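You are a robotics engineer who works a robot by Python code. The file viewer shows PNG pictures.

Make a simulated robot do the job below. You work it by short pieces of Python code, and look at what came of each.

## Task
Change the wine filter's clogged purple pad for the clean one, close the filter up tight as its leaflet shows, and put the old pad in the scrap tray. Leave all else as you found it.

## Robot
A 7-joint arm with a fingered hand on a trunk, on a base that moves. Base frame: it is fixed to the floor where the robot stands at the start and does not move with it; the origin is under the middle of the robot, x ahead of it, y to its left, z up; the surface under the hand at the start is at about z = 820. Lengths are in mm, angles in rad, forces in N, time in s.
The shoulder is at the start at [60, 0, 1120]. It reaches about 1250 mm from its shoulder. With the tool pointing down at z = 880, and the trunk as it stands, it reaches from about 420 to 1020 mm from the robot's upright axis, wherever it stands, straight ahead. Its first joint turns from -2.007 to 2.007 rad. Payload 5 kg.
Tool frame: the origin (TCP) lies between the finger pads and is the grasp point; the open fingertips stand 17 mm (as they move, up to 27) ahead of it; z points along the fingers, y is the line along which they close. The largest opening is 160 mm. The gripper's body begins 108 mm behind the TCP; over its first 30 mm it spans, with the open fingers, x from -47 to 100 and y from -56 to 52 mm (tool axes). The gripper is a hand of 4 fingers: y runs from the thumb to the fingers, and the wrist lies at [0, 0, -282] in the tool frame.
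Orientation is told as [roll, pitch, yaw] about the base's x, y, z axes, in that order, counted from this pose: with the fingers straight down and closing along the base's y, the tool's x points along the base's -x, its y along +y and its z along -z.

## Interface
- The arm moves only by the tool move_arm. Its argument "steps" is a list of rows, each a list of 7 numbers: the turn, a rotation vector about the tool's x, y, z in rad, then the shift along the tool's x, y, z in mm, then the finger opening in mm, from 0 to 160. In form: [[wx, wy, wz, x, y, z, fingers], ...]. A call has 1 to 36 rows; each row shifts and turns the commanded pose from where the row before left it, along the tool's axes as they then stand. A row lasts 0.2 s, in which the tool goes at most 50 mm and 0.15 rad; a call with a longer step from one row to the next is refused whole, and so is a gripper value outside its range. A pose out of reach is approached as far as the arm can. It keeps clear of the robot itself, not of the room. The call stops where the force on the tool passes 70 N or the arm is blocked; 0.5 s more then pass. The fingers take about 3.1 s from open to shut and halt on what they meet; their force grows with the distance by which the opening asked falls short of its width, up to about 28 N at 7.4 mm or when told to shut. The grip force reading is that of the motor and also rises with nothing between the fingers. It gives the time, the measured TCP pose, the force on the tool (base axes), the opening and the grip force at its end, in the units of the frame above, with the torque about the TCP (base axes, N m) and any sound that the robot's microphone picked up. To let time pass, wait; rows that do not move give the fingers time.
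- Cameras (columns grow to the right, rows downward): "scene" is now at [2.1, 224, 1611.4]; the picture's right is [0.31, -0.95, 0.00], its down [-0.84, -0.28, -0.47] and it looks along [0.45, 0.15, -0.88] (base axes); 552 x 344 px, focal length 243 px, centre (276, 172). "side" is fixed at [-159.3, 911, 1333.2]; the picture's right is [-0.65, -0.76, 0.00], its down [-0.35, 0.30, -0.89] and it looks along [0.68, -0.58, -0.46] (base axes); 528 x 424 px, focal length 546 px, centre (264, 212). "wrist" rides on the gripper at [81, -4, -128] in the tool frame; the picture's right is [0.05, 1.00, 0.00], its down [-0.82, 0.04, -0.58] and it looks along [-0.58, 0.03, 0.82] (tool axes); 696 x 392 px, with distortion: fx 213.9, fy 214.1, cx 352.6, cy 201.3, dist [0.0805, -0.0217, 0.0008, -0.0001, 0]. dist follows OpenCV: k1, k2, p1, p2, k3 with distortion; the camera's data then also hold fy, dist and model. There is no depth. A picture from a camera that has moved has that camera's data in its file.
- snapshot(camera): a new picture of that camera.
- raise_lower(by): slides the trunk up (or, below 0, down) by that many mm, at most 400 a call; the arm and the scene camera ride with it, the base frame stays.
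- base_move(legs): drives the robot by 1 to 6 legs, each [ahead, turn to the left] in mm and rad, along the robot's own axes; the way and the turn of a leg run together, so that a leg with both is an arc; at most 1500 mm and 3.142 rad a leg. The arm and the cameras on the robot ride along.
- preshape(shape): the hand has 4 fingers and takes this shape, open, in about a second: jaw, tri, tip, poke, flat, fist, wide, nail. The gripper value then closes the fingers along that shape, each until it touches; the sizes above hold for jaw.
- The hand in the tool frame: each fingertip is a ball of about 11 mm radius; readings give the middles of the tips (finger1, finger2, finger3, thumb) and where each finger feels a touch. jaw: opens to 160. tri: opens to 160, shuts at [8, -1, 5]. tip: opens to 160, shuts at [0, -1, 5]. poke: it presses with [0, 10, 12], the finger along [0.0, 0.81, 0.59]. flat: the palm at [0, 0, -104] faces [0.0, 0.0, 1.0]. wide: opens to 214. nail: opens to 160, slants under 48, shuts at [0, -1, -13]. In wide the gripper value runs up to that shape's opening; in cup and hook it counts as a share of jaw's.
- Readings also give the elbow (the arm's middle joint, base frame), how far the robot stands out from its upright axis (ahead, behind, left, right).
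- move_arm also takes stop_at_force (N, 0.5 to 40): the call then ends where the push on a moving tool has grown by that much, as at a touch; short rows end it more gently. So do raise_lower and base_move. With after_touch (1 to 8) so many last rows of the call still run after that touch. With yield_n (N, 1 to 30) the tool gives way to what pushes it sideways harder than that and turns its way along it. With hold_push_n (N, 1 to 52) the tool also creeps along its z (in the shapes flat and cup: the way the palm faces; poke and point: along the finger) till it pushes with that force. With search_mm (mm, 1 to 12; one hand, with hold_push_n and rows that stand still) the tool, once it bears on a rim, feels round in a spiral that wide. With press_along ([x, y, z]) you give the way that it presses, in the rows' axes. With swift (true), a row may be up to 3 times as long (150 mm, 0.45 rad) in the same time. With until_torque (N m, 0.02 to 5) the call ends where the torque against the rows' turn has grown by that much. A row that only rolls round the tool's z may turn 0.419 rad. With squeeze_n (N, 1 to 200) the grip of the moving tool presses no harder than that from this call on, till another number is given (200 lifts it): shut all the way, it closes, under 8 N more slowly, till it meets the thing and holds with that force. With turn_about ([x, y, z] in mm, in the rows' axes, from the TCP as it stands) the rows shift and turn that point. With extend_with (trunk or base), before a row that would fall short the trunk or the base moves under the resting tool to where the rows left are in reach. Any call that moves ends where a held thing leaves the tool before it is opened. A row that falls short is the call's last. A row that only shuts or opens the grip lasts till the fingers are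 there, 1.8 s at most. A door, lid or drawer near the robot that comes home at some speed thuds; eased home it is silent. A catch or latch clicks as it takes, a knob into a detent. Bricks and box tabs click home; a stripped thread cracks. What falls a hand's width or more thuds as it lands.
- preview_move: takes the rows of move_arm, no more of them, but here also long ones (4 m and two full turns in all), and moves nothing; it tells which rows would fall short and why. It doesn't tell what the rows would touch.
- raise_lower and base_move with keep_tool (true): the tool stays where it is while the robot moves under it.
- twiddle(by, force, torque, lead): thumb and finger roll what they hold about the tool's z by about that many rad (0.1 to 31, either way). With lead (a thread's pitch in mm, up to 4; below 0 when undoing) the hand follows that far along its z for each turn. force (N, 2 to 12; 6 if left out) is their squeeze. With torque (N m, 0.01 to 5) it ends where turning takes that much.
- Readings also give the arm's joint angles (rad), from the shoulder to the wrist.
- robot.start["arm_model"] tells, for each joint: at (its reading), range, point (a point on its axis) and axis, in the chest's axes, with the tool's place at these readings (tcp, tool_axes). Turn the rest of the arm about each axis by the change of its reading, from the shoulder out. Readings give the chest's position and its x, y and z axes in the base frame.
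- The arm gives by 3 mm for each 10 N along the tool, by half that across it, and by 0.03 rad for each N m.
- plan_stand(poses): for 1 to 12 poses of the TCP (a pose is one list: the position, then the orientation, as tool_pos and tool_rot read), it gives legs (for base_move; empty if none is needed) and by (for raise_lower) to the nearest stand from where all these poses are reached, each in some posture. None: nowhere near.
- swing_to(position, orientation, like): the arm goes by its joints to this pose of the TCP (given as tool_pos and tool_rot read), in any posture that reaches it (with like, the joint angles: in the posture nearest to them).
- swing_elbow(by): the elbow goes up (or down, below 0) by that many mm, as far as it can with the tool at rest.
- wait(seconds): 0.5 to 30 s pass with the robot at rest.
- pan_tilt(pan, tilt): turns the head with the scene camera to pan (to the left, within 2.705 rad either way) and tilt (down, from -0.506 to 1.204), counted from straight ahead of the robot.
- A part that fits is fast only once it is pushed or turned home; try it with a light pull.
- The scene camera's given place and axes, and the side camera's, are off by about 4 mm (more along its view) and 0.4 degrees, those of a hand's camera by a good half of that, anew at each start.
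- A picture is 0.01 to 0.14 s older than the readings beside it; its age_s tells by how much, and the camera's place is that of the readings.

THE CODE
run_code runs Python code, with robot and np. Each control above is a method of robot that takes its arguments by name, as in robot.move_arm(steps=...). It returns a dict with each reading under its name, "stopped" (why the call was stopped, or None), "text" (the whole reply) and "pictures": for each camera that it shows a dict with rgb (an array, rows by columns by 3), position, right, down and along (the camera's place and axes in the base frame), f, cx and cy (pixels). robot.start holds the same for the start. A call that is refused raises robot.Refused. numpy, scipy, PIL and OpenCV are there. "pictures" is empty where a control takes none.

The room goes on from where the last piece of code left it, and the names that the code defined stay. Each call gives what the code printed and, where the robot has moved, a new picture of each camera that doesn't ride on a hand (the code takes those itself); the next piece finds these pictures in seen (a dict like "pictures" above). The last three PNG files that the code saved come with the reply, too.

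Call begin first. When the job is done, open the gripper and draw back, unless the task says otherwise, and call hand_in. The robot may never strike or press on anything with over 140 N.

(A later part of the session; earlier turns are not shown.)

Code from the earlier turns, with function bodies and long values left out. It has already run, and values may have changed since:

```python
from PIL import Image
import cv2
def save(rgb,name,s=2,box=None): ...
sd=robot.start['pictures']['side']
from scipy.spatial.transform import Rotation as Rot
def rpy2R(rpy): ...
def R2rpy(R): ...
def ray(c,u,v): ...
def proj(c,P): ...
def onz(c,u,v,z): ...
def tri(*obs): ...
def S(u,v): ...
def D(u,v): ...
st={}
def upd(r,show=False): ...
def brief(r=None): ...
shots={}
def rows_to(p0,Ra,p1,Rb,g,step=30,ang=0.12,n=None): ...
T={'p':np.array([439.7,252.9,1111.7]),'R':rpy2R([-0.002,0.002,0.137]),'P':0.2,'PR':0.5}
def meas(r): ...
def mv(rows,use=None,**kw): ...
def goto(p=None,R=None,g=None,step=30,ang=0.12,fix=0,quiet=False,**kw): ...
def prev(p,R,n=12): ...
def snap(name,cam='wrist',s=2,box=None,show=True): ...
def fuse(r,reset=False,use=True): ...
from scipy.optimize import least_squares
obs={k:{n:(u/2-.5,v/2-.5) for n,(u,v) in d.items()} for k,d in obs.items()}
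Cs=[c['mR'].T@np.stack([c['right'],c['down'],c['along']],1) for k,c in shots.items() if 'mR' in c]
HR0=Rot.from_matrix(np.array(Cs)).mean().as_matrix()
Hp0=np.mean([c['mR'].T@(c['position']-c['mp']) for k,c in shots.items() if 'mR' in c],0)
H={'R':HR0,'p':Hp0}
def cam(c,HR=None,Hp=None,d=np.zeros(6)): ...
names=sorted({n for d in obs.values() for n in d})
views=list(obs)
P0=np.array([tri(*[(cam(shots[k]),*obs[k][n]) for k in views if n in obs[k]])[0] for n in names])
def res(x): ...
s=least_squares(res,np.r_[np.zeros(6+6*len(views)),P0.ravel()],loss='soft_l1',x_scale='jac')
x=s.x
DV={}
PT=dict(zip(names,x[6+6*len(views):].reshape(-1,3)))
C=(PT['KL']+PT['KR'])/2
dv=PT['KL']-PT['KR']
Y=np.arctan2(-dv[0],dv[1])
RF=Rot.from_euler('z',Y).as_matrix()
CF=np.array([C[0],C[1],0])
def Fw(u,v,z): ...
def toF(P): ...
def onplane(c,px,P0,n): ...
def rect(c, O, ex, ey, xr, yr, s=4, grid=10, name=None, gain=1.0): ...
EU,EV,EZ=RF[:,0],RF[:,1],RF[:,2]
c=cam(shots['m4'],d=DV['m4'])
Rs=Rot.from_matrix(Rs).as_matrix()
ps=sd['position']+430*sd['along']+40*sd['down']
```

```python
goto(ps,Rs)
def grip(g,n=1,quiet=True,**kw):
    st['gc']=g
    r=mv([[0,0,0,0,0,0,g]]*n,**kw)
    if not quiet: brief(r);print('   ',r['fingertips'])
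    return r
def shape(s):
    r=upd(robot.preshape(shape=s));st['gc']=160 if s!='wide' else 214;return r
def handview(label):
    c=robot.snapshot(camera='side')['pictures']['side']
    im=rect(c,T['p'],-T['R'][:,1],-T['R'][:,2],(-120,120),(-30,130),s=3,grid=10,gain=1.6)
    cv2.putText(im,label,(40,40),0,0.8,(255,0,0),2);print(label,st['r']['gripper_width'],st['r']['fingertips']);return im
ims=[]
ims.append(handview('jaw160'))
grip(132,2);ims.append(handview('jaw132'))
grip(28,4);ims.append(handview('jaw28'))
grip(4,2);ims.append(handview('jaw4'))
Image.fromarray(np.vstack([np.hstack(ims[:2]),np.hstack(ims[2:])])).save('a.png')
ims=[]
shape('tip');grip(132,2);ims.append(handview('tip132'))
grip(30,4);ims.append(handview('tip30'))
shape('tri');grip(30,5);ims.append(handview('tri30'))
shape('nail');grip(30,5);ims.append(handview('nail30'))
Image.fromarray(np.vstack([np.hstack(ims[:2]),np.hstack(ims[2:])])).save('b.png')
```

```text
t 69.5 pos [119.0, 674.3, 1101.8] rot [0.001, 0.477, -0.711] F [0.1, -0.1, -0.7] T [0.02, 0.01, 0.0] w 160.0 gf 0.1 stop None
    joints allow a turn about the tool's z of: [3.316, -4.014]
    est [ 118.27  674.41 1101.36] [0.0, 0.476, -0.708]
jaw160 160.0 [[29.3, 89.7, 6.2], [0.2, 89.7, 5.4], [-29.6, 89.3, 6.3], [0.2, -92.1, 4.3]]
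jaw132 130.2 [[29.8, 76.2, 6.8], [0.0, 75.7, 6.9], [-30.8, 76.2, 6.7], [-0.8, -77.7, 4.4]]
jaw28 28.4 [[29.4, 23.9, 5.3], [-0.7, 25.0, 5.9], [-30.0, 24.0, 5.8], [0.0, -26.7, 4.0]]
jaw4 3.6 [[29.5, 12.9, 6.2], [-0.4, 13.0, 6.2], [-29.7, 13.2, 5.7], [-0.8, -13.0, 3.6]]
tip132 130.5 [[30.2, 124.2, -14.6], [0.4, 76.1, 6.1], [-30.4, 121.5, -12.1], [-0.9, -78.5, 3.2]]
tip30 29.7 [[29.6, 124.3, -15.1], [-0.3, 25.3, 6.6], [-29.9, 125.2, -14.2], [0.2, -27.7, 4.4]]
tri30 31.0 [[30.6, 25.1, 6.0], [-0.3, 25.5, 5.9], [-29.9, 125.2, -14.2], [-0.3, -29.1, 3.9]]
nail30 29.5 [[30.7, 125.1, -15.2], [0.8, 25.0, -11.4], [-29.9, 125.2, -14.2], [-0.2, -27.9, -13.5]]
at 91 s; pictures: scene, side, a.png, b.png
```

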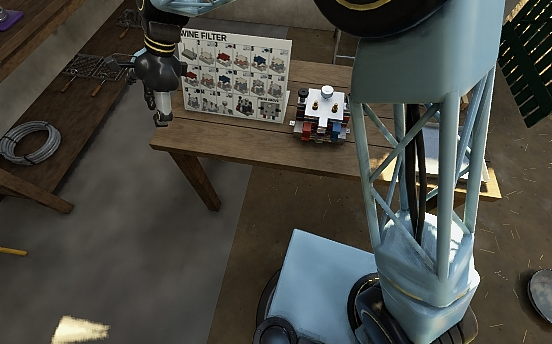

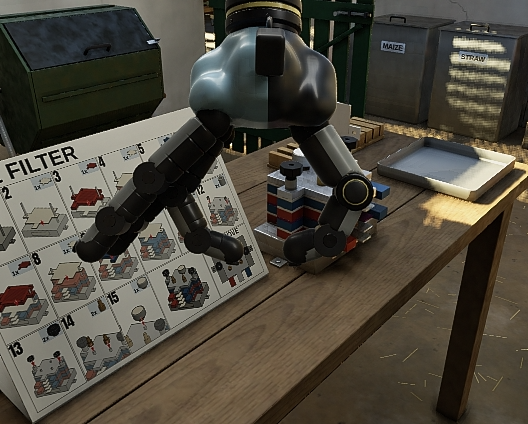

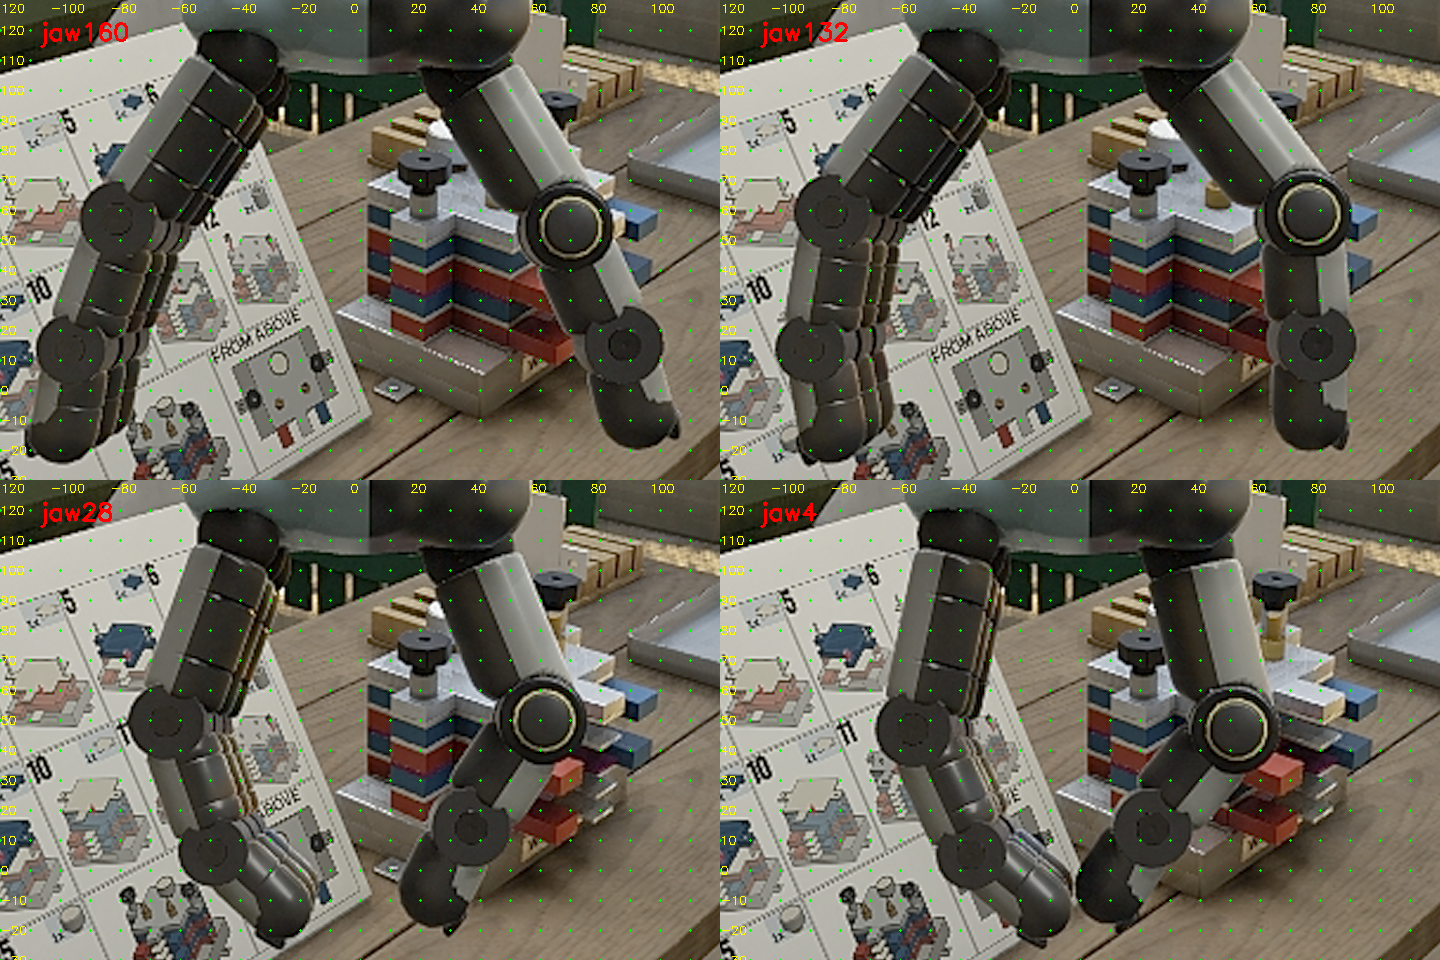

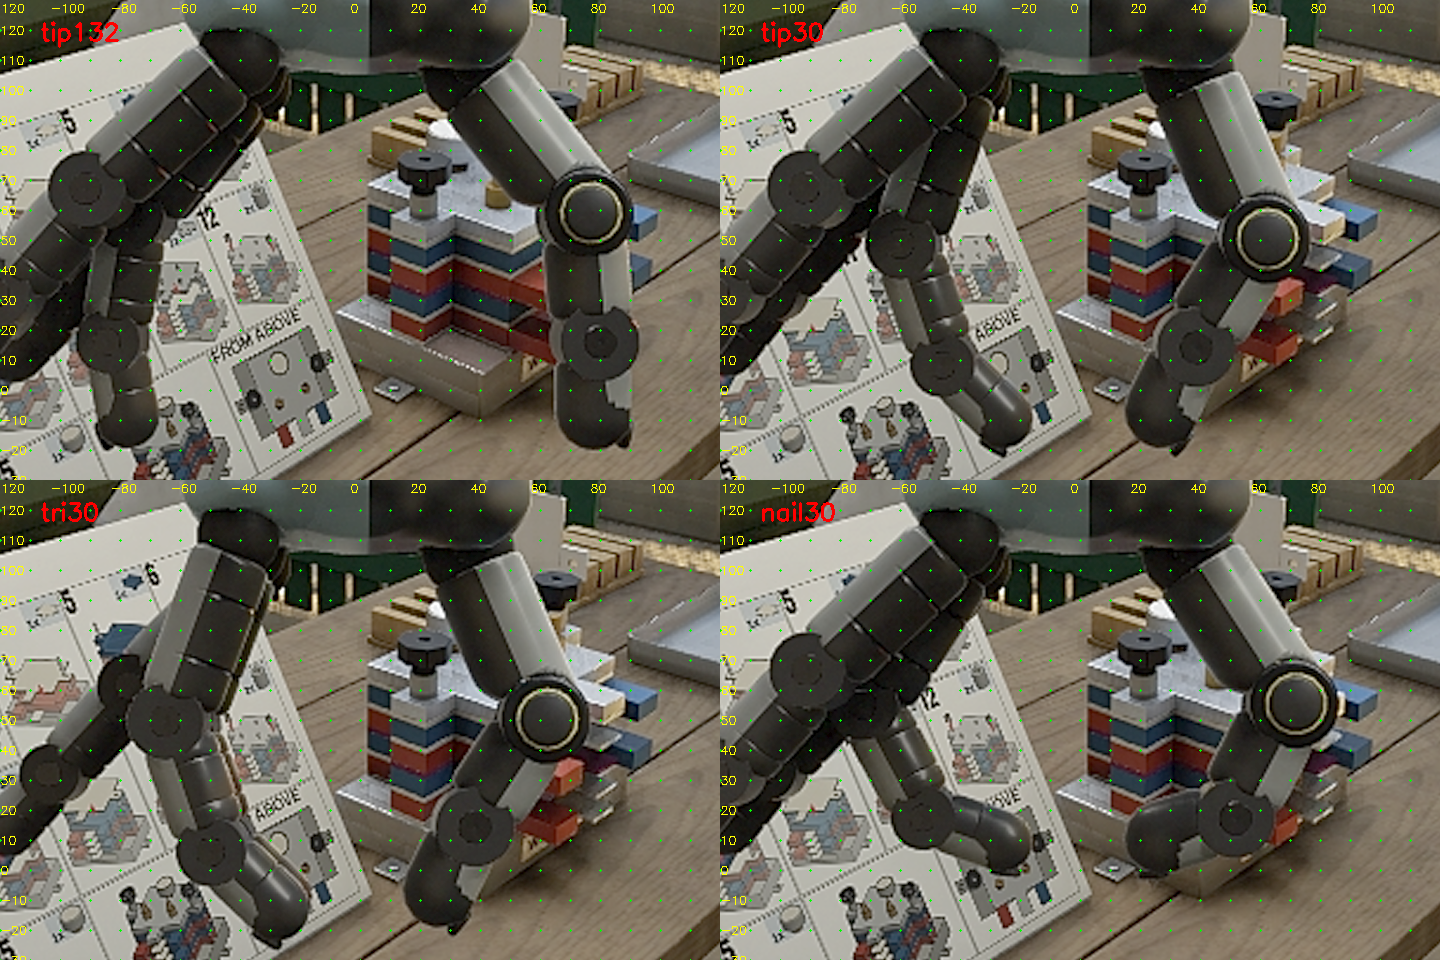

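```python
shape('jaw')
goto([400,300,1150],[0,0,Y],quiet=True)
prev([690,-60,1100],[0,0,Y])
goto([620,0,1130],[0,0,Y],quiet=True)
c=snap('r1')
goto([700,60,1080],[0,0,Y-np.pi/2],fix=1)
c=snap('r2')
```

```text
every row is in reach
t 102.7 pos [700.4, 61.1, 1083.1] rot [0.002, -0.001, -1.422] F [-0.2, 0.3, -0.5] T [-0.01, 0.02, -0.04] w 159.6 gf 0.1 stop None
    joints allow a turn about the tool's z of: [3.491, -3.142]
    est [ 700.11   60.31 1080.86] [0.0, 0.0, -1.422]
at 103 s; pictures: scene, side, r1.png, r2.png
```

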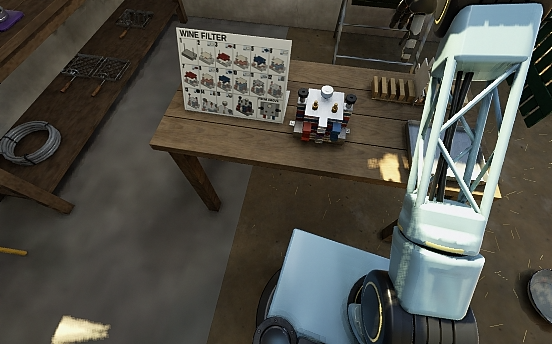

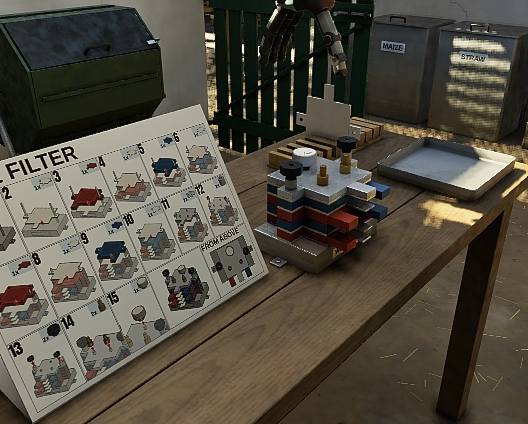

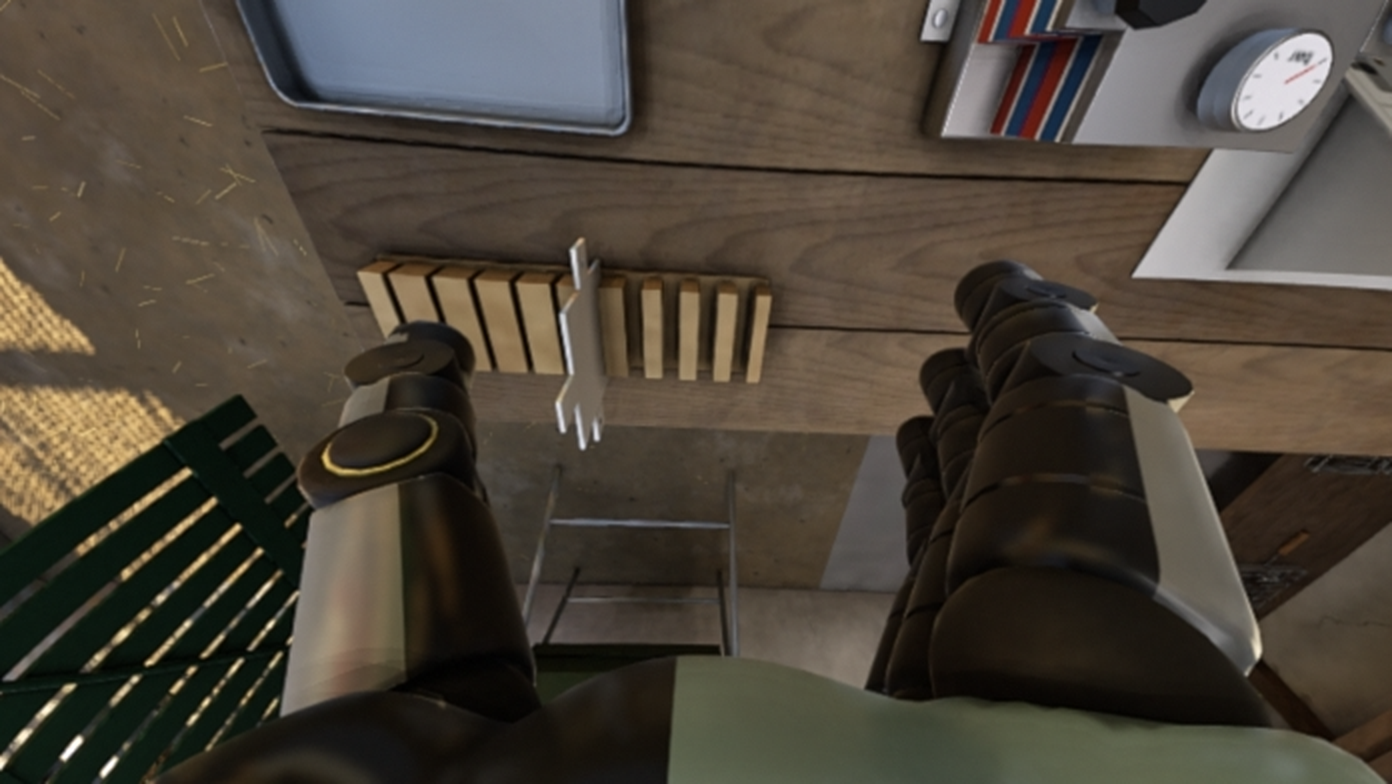

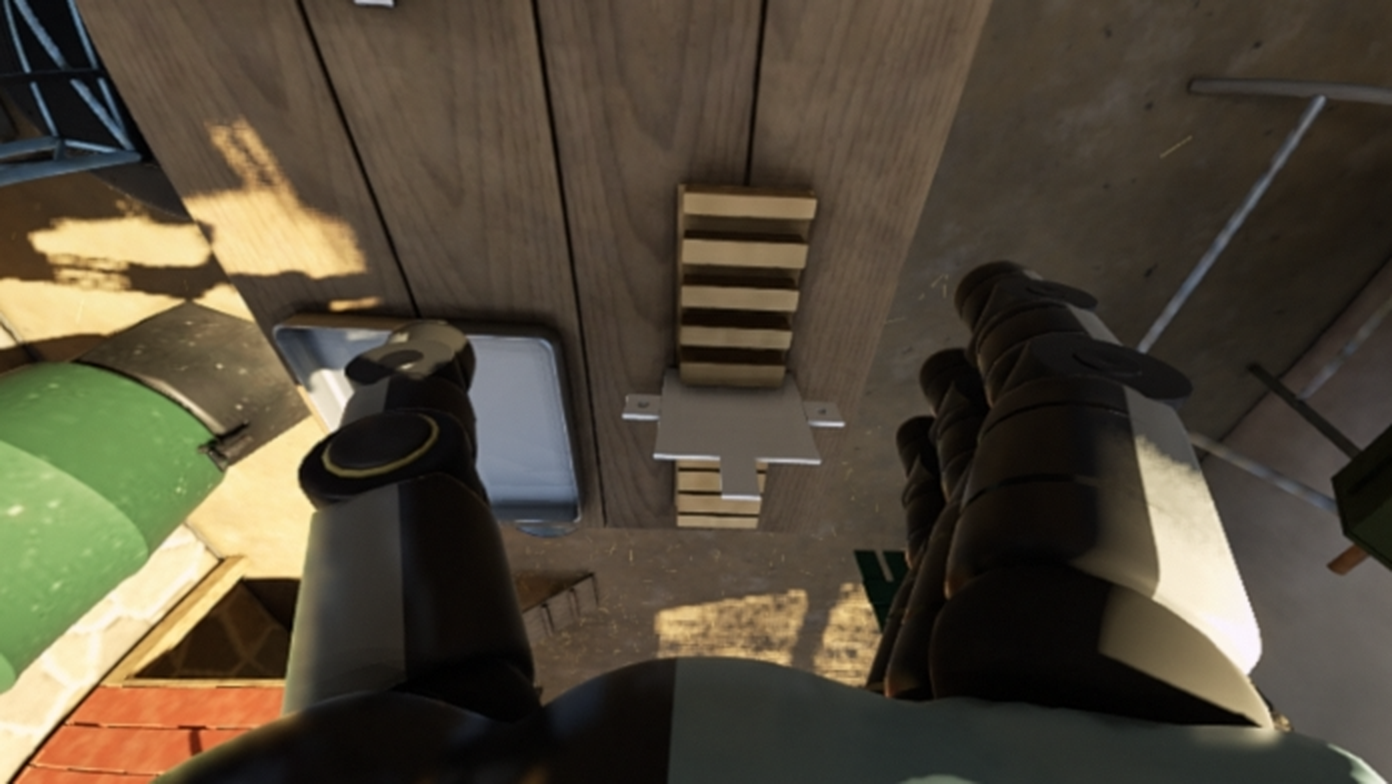

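```python
def W(k,u,v,s=2): return (cam(shots[k]),u/s-.5,v/s-.5)
for n,a,b in [('topnear',(562,312),(654,457)),('topfar',(585,448),(820,461)),('earNearTop',(572,250),(623,416)),('tabnear',(558,404),(723,497))]:
    P,e=tri(W('r1',*a),W('r2',*b));print(n,P,toF(P),e)
Rv=rpy2R([0,-0.55,Y-np.pi/2])
prev([752,-10,1000],Rv)
goto([752,-10,1000],Rv,fix=1)
c=snap('r3')
a=rect(cam(shots['r2']),Fw(0,0,820),-EV,EU,(50,700),(-250,450),s=1.0,grid=50)
b=rect(cam(shots['m3']),Fw(0,0,820),-EV,EU,(-450,200),(-250,450),s=1.0,grid=50)
Image.fromarray(np.hstack([b,a])).save('a.png')
```

```text
topnear [691.06 -94.72 957.77] [ 182.8  -383.01  957.77] [0.44 0.44]
topfar [820.96 -72.18 959.21] [ 314.61 -379.96  959.21] [0.47 0.47]
earNearTop [659.82 -99.36 907.46] [ 151.23 -382.98  907.46] [0.78 0.78]
tabnear [744.18 -85.68 999.14] [ 236.68 -381.94  999.14] [0.54 0.54]
every row is in reach
t 104.8 pos [751.3, -11.1, 999.0] rot [0.003, -0.547, -1.423] F [0.1, -0.3, 0.4] T [-0.02, -0.01, -0.05] w 159.6 gf 0.0 stop None
    joints allow a turn about the tool's z of: [3.316, -3.316]
    est [751.85 -10.23 999.79] [0.0, -0.55, -1.422]
at 105 s; pictures: scene, side, r3.png, a.png
```

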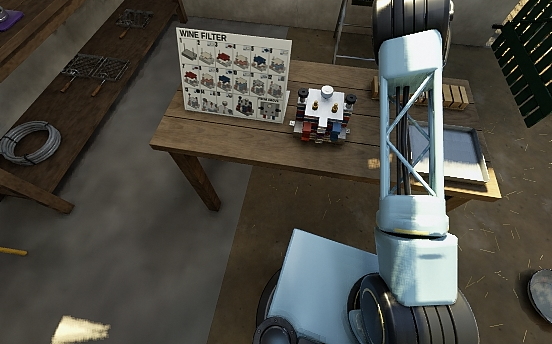

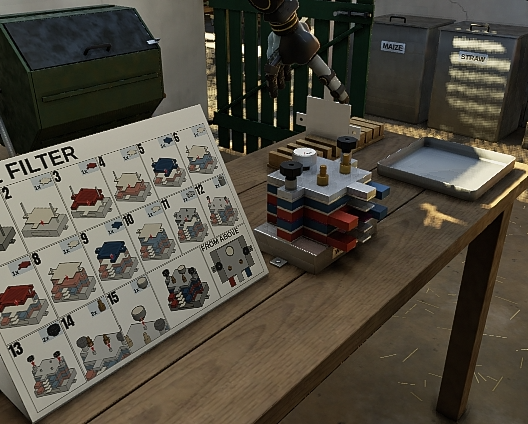

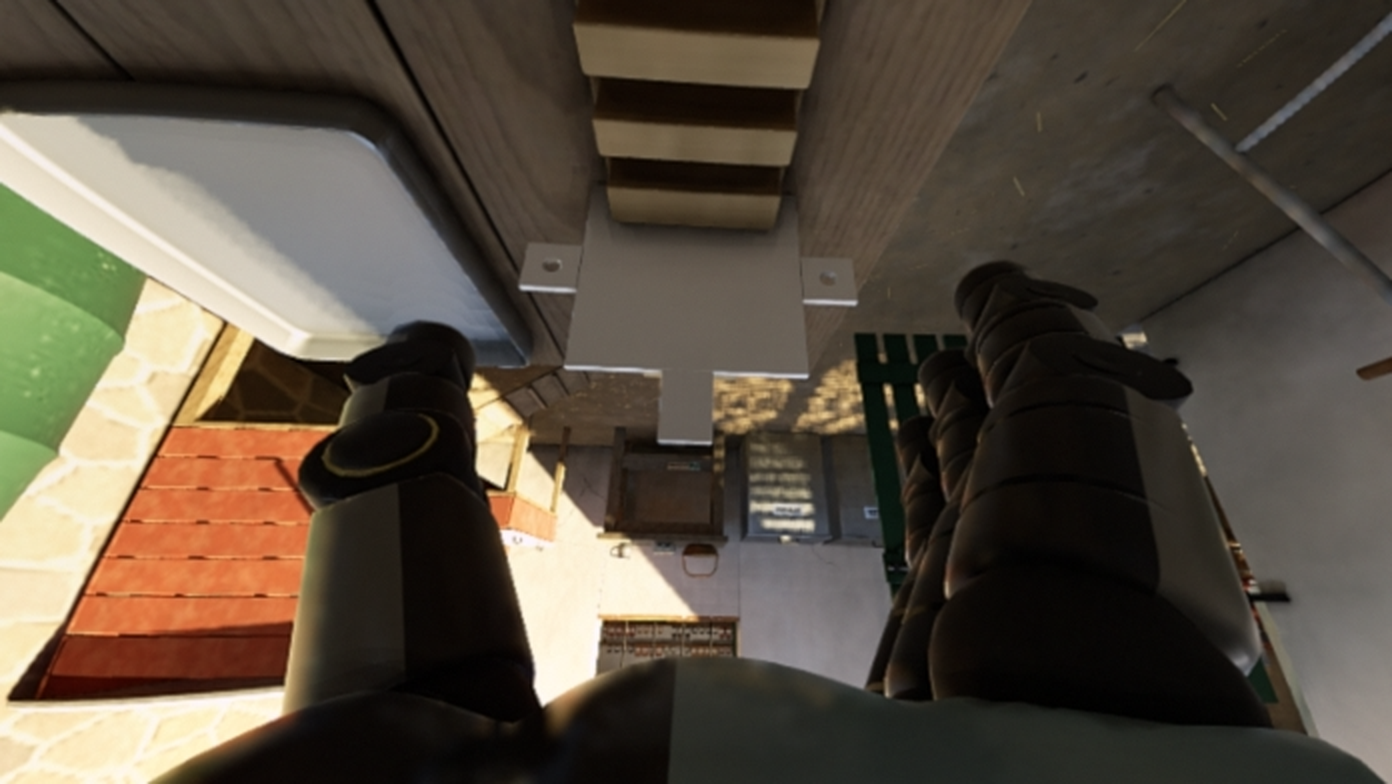

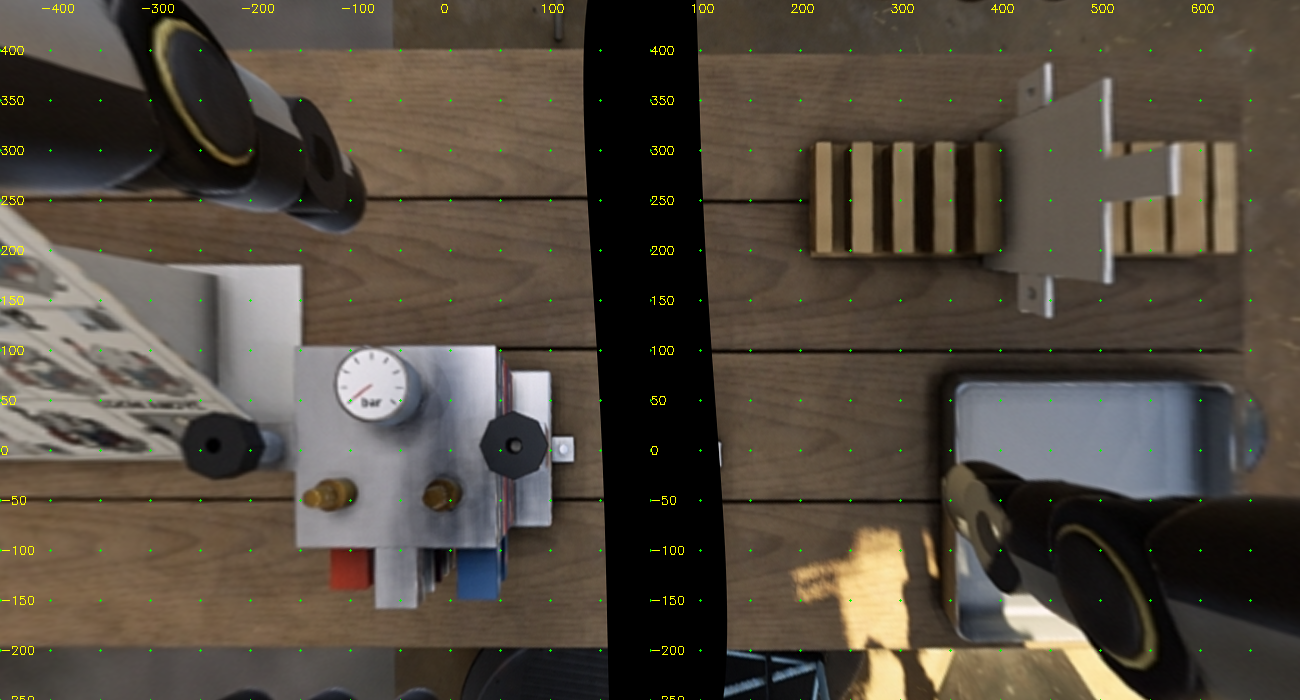

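```python
for n,a,b,c3 in [('topnear',(562,312),(654,457),(565,367)),('topfar',(585,448),(820,461),(809,374)),('tabnear',(558,404),(723,497),(657,441))]:
    P,e=tri(W('r1',*a),W('r2',*b),W('r3',*c3));print(n,P,toF(P),e)
a=rect(cam(shots['r3']),Fw(0,-381,0),-EU,EZ,(-360,-140),(815,1010),s=6,name='a.png',gain=1.5)
```

```text
topnear [690.79 -94.13 959.58] [ 182.63 -382.4   959.58] [0.94 0.74 0.91]
topfar [821.56 -72.26 959.08] [ 315.19 -380.13  959.08] [0.2  0.87 0.81]
tabnear [ 743.29  -84.98 1000.6 ] [ 235.9  -381.12 1000.6 ] [0.63 1.01 0.59]
at 105 s; pictures: a.png
```

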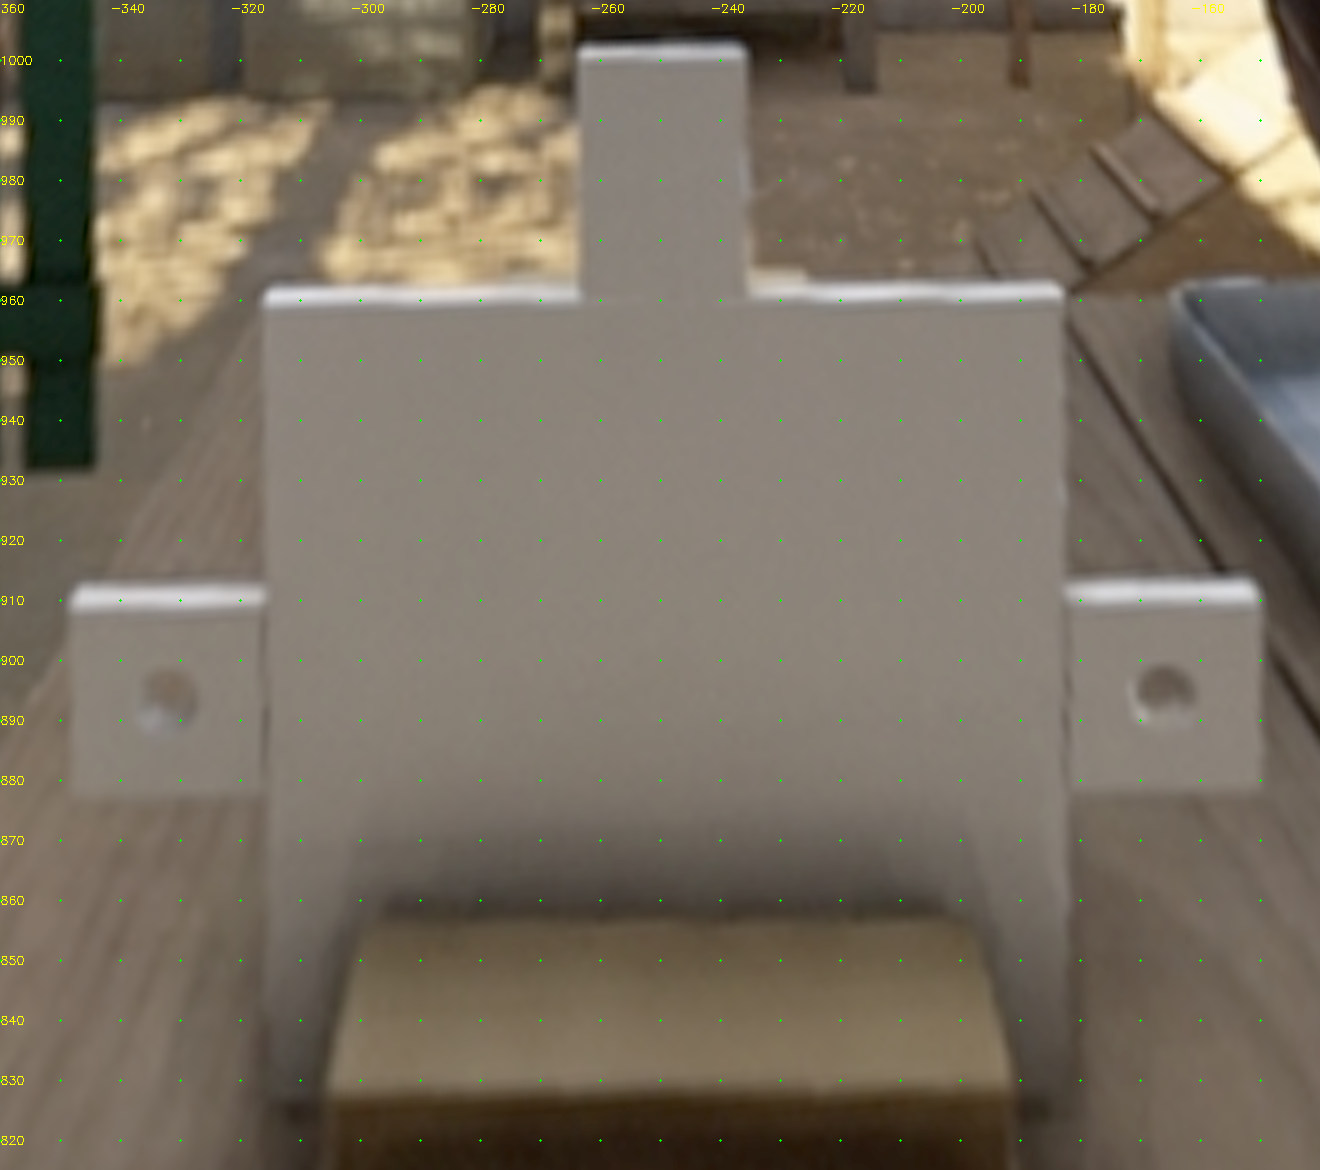

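```python
import re
def meanF(t=0.6):
    r=upd(robot.wait(seconds=t));m=re.search(r'mean force: \[(.*?)\]',r['text'])
    return np.array([float(x) for x in m.group(1).split(',')])
def Rz(yaw): return rpy2R([0,0,yaw])
def at(P,R,off=(0,-1,5)): return np.array(P,float)-R@np.array(off,float)
goto([740,30,1100],Rz(Y-np.pi/2),quiet=True)
goto([470,170,1100],Rz(Y-np.pi/8),quiet=True)
shape('tip');grip(50,4)
KR=Fw(0,-83,989);KL=Fw(0,83,989)
R=Rz(Y-np.pi/8)
goto(at(KR+[0,0,25],R),R,fix=2)
c=snap('k1')
print(st['r']['fingertips'],meanF())
```

```text
t 115.2 pos [466.3, 175.9, 1020.2] rot [-0.002, 0.0, -0.245] F [0.3, 0.2, -0.5] T [-0.01, 0.04, -0.02] w 51.2 gf 0.1 stop None
    joints allow a turn about the tool's z of: [4.887, -2.793]
    est [ 466.13  175.89 1019.23] [0.0, 0.0, -0.244]
[[30.6, 122.5, -11.1], [0.4, 35.3, 5.4], [-29.7, 122.6, -13.9], [-0.6, -38.3, 3.4]] [-0.27 -0.18  0.1 ]
at 116 s; pictures: scene, side, k1.png
```

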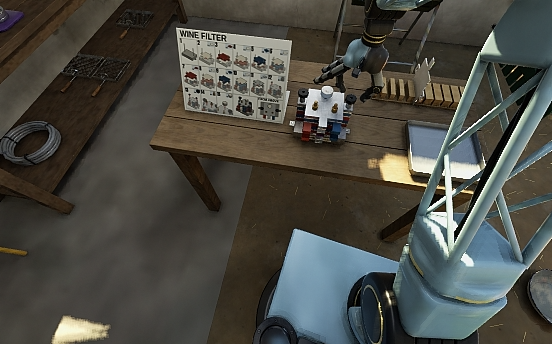

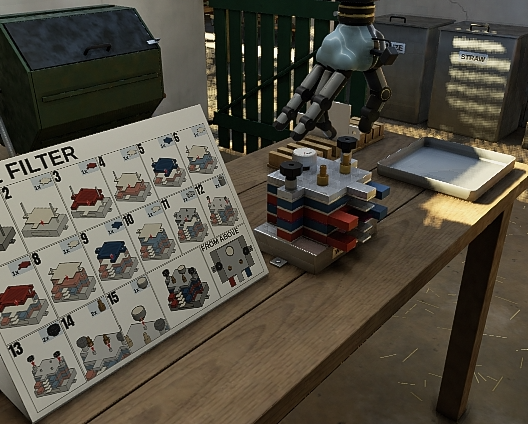

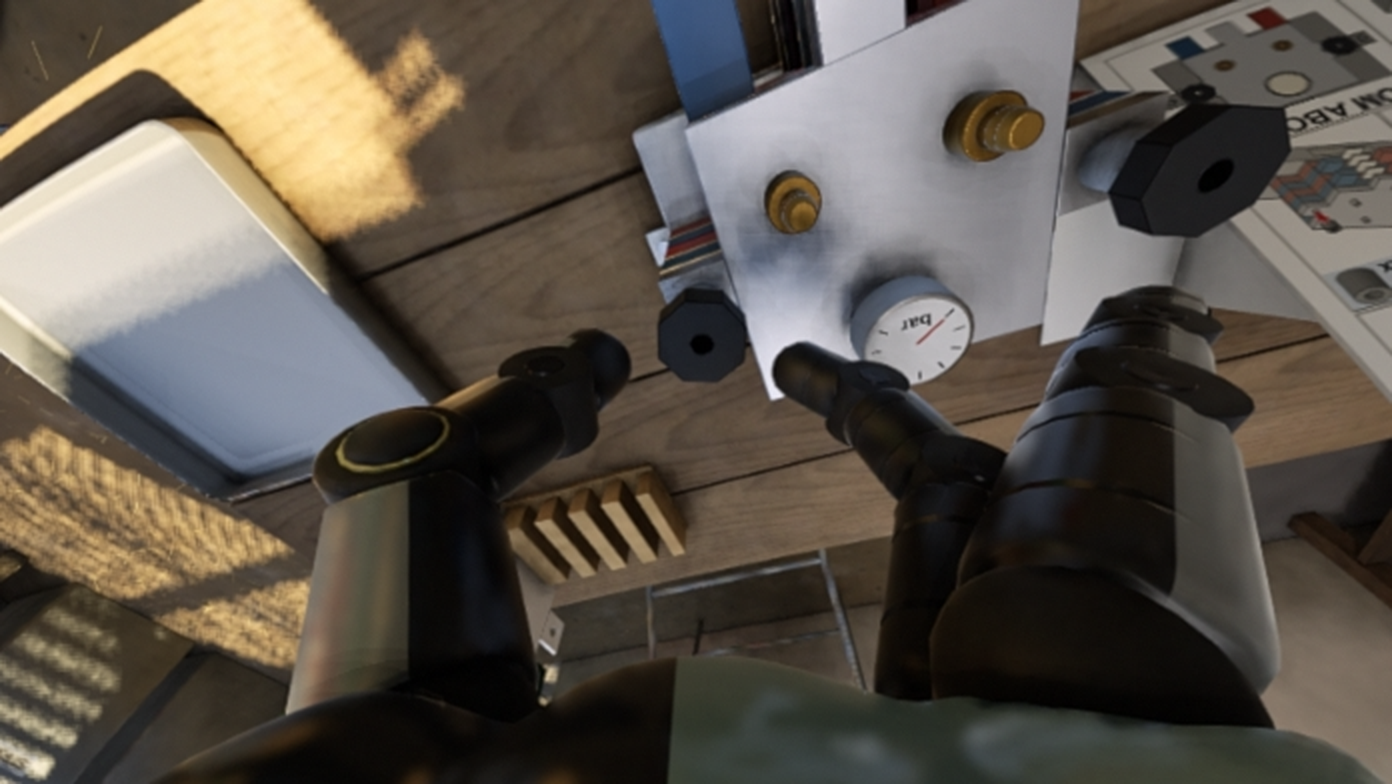

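```python
c=cam(shots['k1']);print(toF(onz(c,702/2-.5,344/2-.5,996.3)),toF(onz(c,1215/2-.5,175/2-.5,996.3)))
goto(at(KR,R),R,step=10,stop_at_force=6)
print(meanF())
grip(20,3,quiet=False)
print(meanF());print(st['r']['text'])
c=snap('k2',s=4,box=(250,100,450,260))
```

```text
[ -0.07 -81.66 996.3 ] [ -0.38  83.85 996.3 ]
t 117.2 pos [466.7, 176.0, 994.7] rot [-0.002, 0.0, -0.245] F [-0.6, -0.6, 0.1] T [0.02, 0.03, 0.01] w 51.2 gf 0.1 stop None
    joints allow a turn about the tool's z of: [4.887, -2.793]
    est [466.19 175.91 994.12] [0.0, 0.0, -0.244]
[ 0.13 -0.38 -0.21]
t 119.5 pos [466.5, 175.8, 995.3] rot [0.0, 0.0, -0.245] F [-1.1, -1.4, -0.3] T [0.05, -0.03, -0.01] w 32.4 gf 27.9 stop None
    mean force: [-0.01, -0.6, 0.13] | touch: [-, [0.3, 16.5, 5.2], -, [-0.4, -18.1, 3.1]] | joints allow a turn about the tool's z of: [4.887, -2.793]
    [[29.6, 103.7, 0.2], [0.3, 23.9, 5.1], [-29.5, 105.9, 0.0], [0.0, -27.4, 3.4]]
[-0.88 -1.27 -0.27]
time_s: 120.1
tool_pos: [466.5, 175.8, 995.4]
tool_rot: [0.0, 0.0, -0.245]
contact_force: [-1.4, -0.8, -0.2]
mean force: [-0.88, -1.27, -0.27]
wrist_torque: [0.02, 0.01, 0.0]
gripper_width: 32.4
grasp_force: 27.6
shape: tip
fingertips: [[30.1, 97.9, 2.6], [0.3, 23.9, 5.1], [-29.8, 98.9, 3.6], [0.0, -27.4, 3.4]]
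touch: [-, [0.2, 16.7, 5.1], -, [-0.7, -17.5, 2.9]]
joint angles: [-0.276, 0.461, 0.005, 1.833, 0.0, 0.846, -1.045]
elbow: [105.4, 70.4, 1549.8]
trunk travel left (down, up): [-475.0, 515.0]
robot x, y, heading: [-206.3, 1.9, 0.0]
stands out: [738.0, 310.0, 359.0, 350.0]
chest position: [-205.7, -0.1, 1119.2]
chest axes: [[1.0, -0.0001, -0.0002], [0.0001, 1.0, -0.0001], [0.0002, 0.0001, 1.0]]
head pan, tilt: [0.319, 1.075]
at 120 s; pictures: scene, side, k2.png
```

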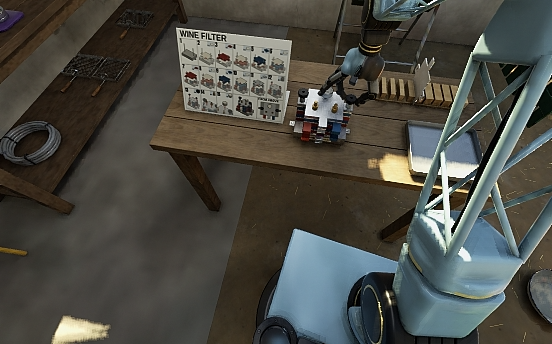

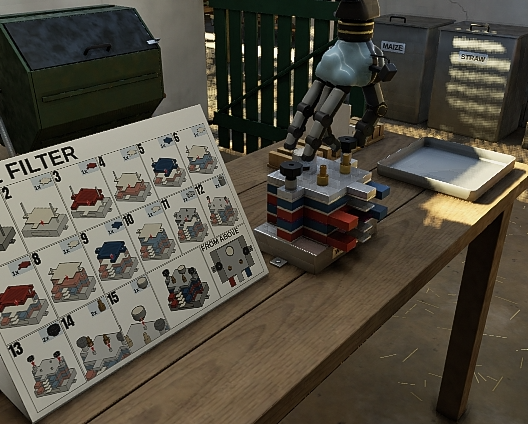

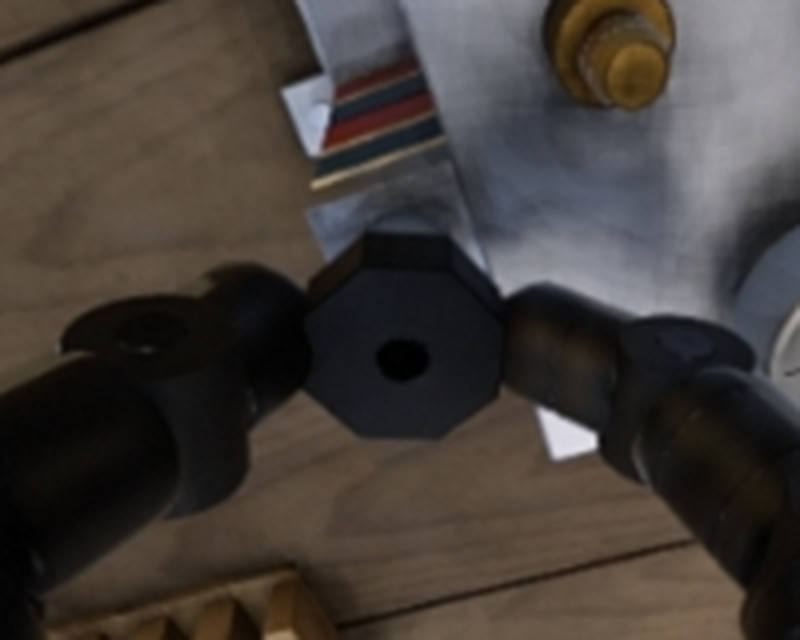

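```python
for i in range(3):
    print(meanF(0.6),st['r']['fingertips'],st['r'].get('touch'))
def tipsF(): return np.array([toF(T['p']+T['R']@np.array(f)) for f in st['r']['fingertips']])
print(tipsF())
c=snap('k2')
c=snap('s2',cam='side',s=5,box=(240,60,420,240))
```

```text
[-0.47 -1.67 -0.4 ] [[29.7, 94.5, 5.6], [0.3, 23.9, 5.1], [-29.8, 97.0, 4.8], [0.0, -27.4, 3.4]] [None, [-0.3, 17.0, 5.1], None, [-0.1, -17.7, 3.2]]
[-0.67 -1.52 -0.12] [[29.7, 94.5, 5.6], [0.3, 23.9, 5.1], [-29.8, 97.0, 4.8], [0.0, -27.4, 3.4]] [None, [0.2, 16.4, 5.2], None, [0.5, -17.5, 2.8]]
[-0.59 -1.55 -0.12] [[29.7, 94.5, 5.6], [0.3, 23.9, 5.1], [-29.8, 97.0, 4.8], [0.0, -27.4, 3.4]] [None, [0.0, 16.6, 4.9], [-21.5, 95.1, 8.4], [0.2, -18.3, 2.6]]
[[   9.21   16.6   988.52]
 [   9.36  -59.88  989.02]
 [  65.14   -3.86  989.32]
 [ -10.   -107.39  990.72]]
at 122 s; pictures: scene, side, k2.png, s2.png
```

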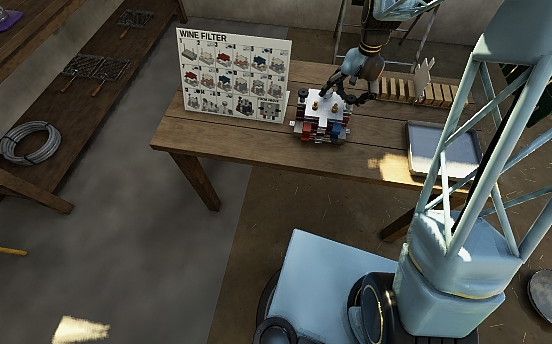

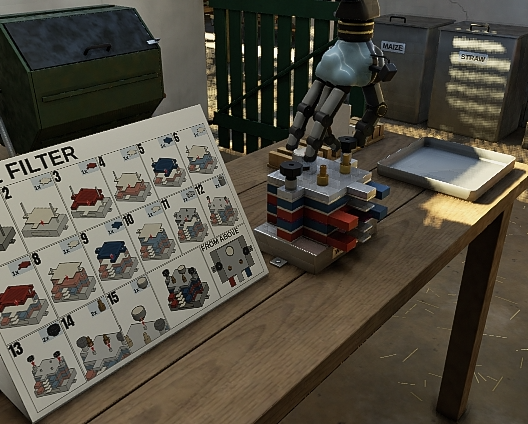

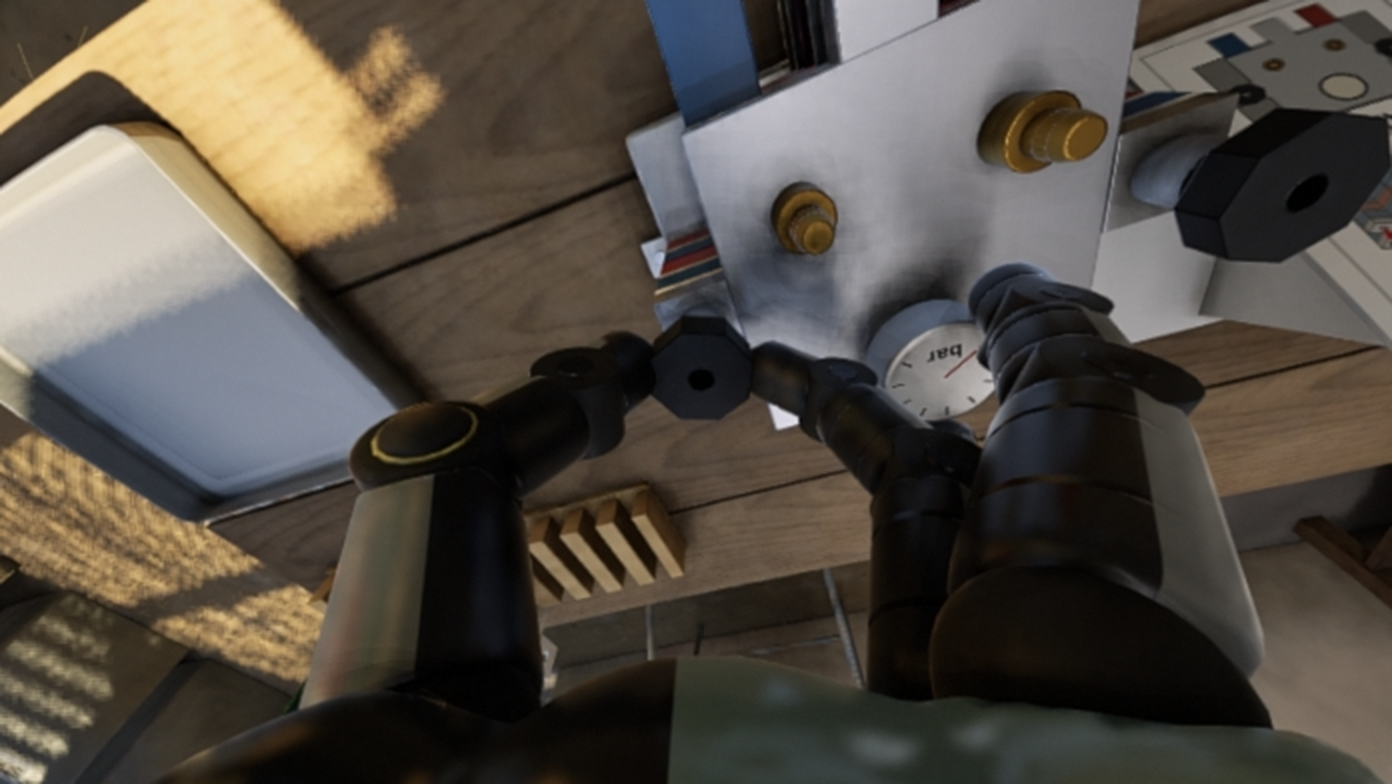

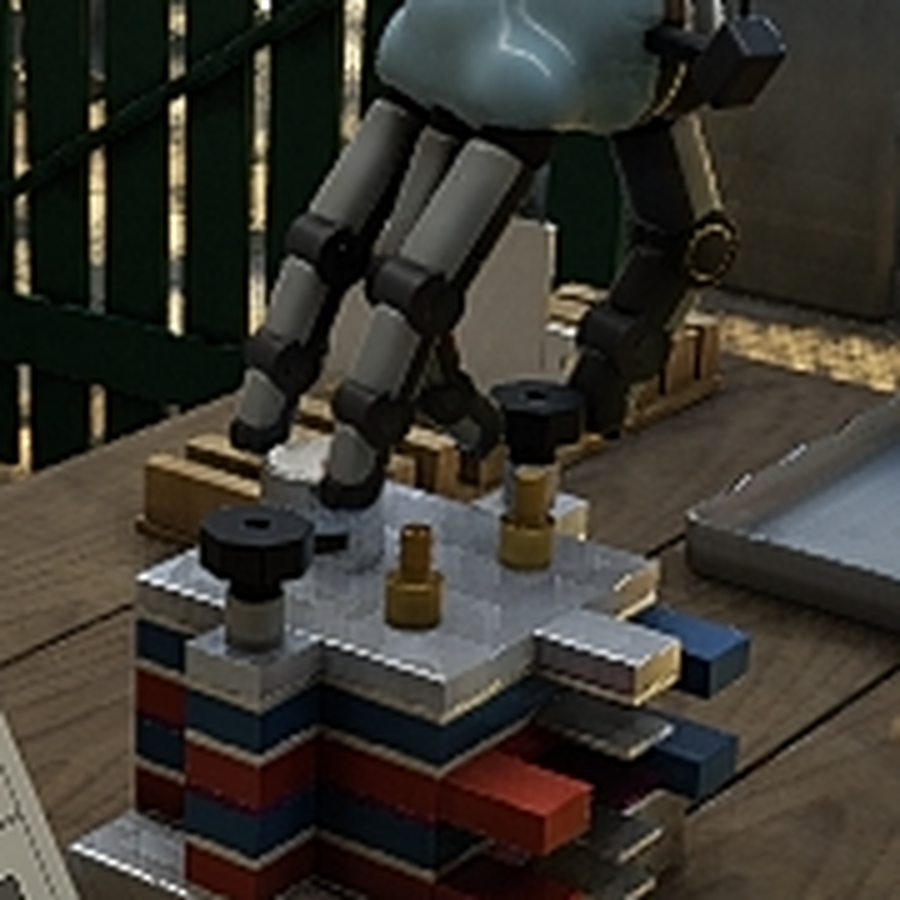

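```python
grip(50,3,quiet=False)
goto(T['p']+[0,0,40],quiet=True)
def spin(dyaw,off=(0,-1,5),dz=0,per=0.3,g=None,**kw):
    # turn about the vertical through tool point off; dyaw>0 = counter-clockwise from above
    n=int(max(1,np.ceil(abs(dyaw)/per)));a=-dyaw/n;o=np.array(off,float)
    sh=o-Rot.from_rotvec([0,0,a]).as_matrix()@o+np.array([0,0,-dz/n])
    if g is not None: st['gc']=g
    rows=[[0,0,float(a),*map(float,sh),st['gc']]]*n
    for i in range(0,n,36):
        r=mv(rows[i:i+36],**kw)
        if r['stopped']: break
    return r
def yawT(): return R2rpy(T['R'])[2]
spin(-np.pi-np.pi/4);brief()
R=Rz(Y-np.pi-3*np.pi/8)
goto(at(KR+[0,0,25],R),R,fix=2)
c=snap('k3');c=cam(c)
print(proj(c,KR+[0,0,7.3])*2+1)
```

```text
t 123.9 pos [466.4, 177.4, 996.1] rot [-0.002, 0.0, -0.245] F [0.3, 0.1, 0.1] T [0.02, 0.02, 0.02] w 48.5 gf 0.1 stop None
    mean force: [-0.17, -0.36, -0.45] | joints allow a turn about the tool's z of: [4.887, -2.793]
    [[29.9, 124.5, -15.5], [0.1, 35.4, 7.2], [-30.2, 123.0, -13.5], [0.2, -36.8, 3.3]]
t 128.2 pos [464.8, 174.5, 1034.7] rot [-0.002, -0.001, 2.11] F [0.3, -0.7, 0.9] T [-0.02, 0.01, 0.01] w 48.5 gf 0.1 stop None
    joints allow a turn about the tool's z of: [1.047, -6.283]
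t 129.4 pos [465.2, 174.1, 1018.0] rot [-0.002, -0.002, 2.114] F [0.5, 0.6, 0.3] T [0.01, 0.0, -0.01] w 48.5 gf 0.1 stop None
    joints allow a turn about the tool's z of: [1.047, -6.283]
    est [ 465.01  174.37 1018.88] [-0.0, 0.0, 2.112]
[[698.91 345.77]]
at 129 s; pictures: scene, side, k3.png
```

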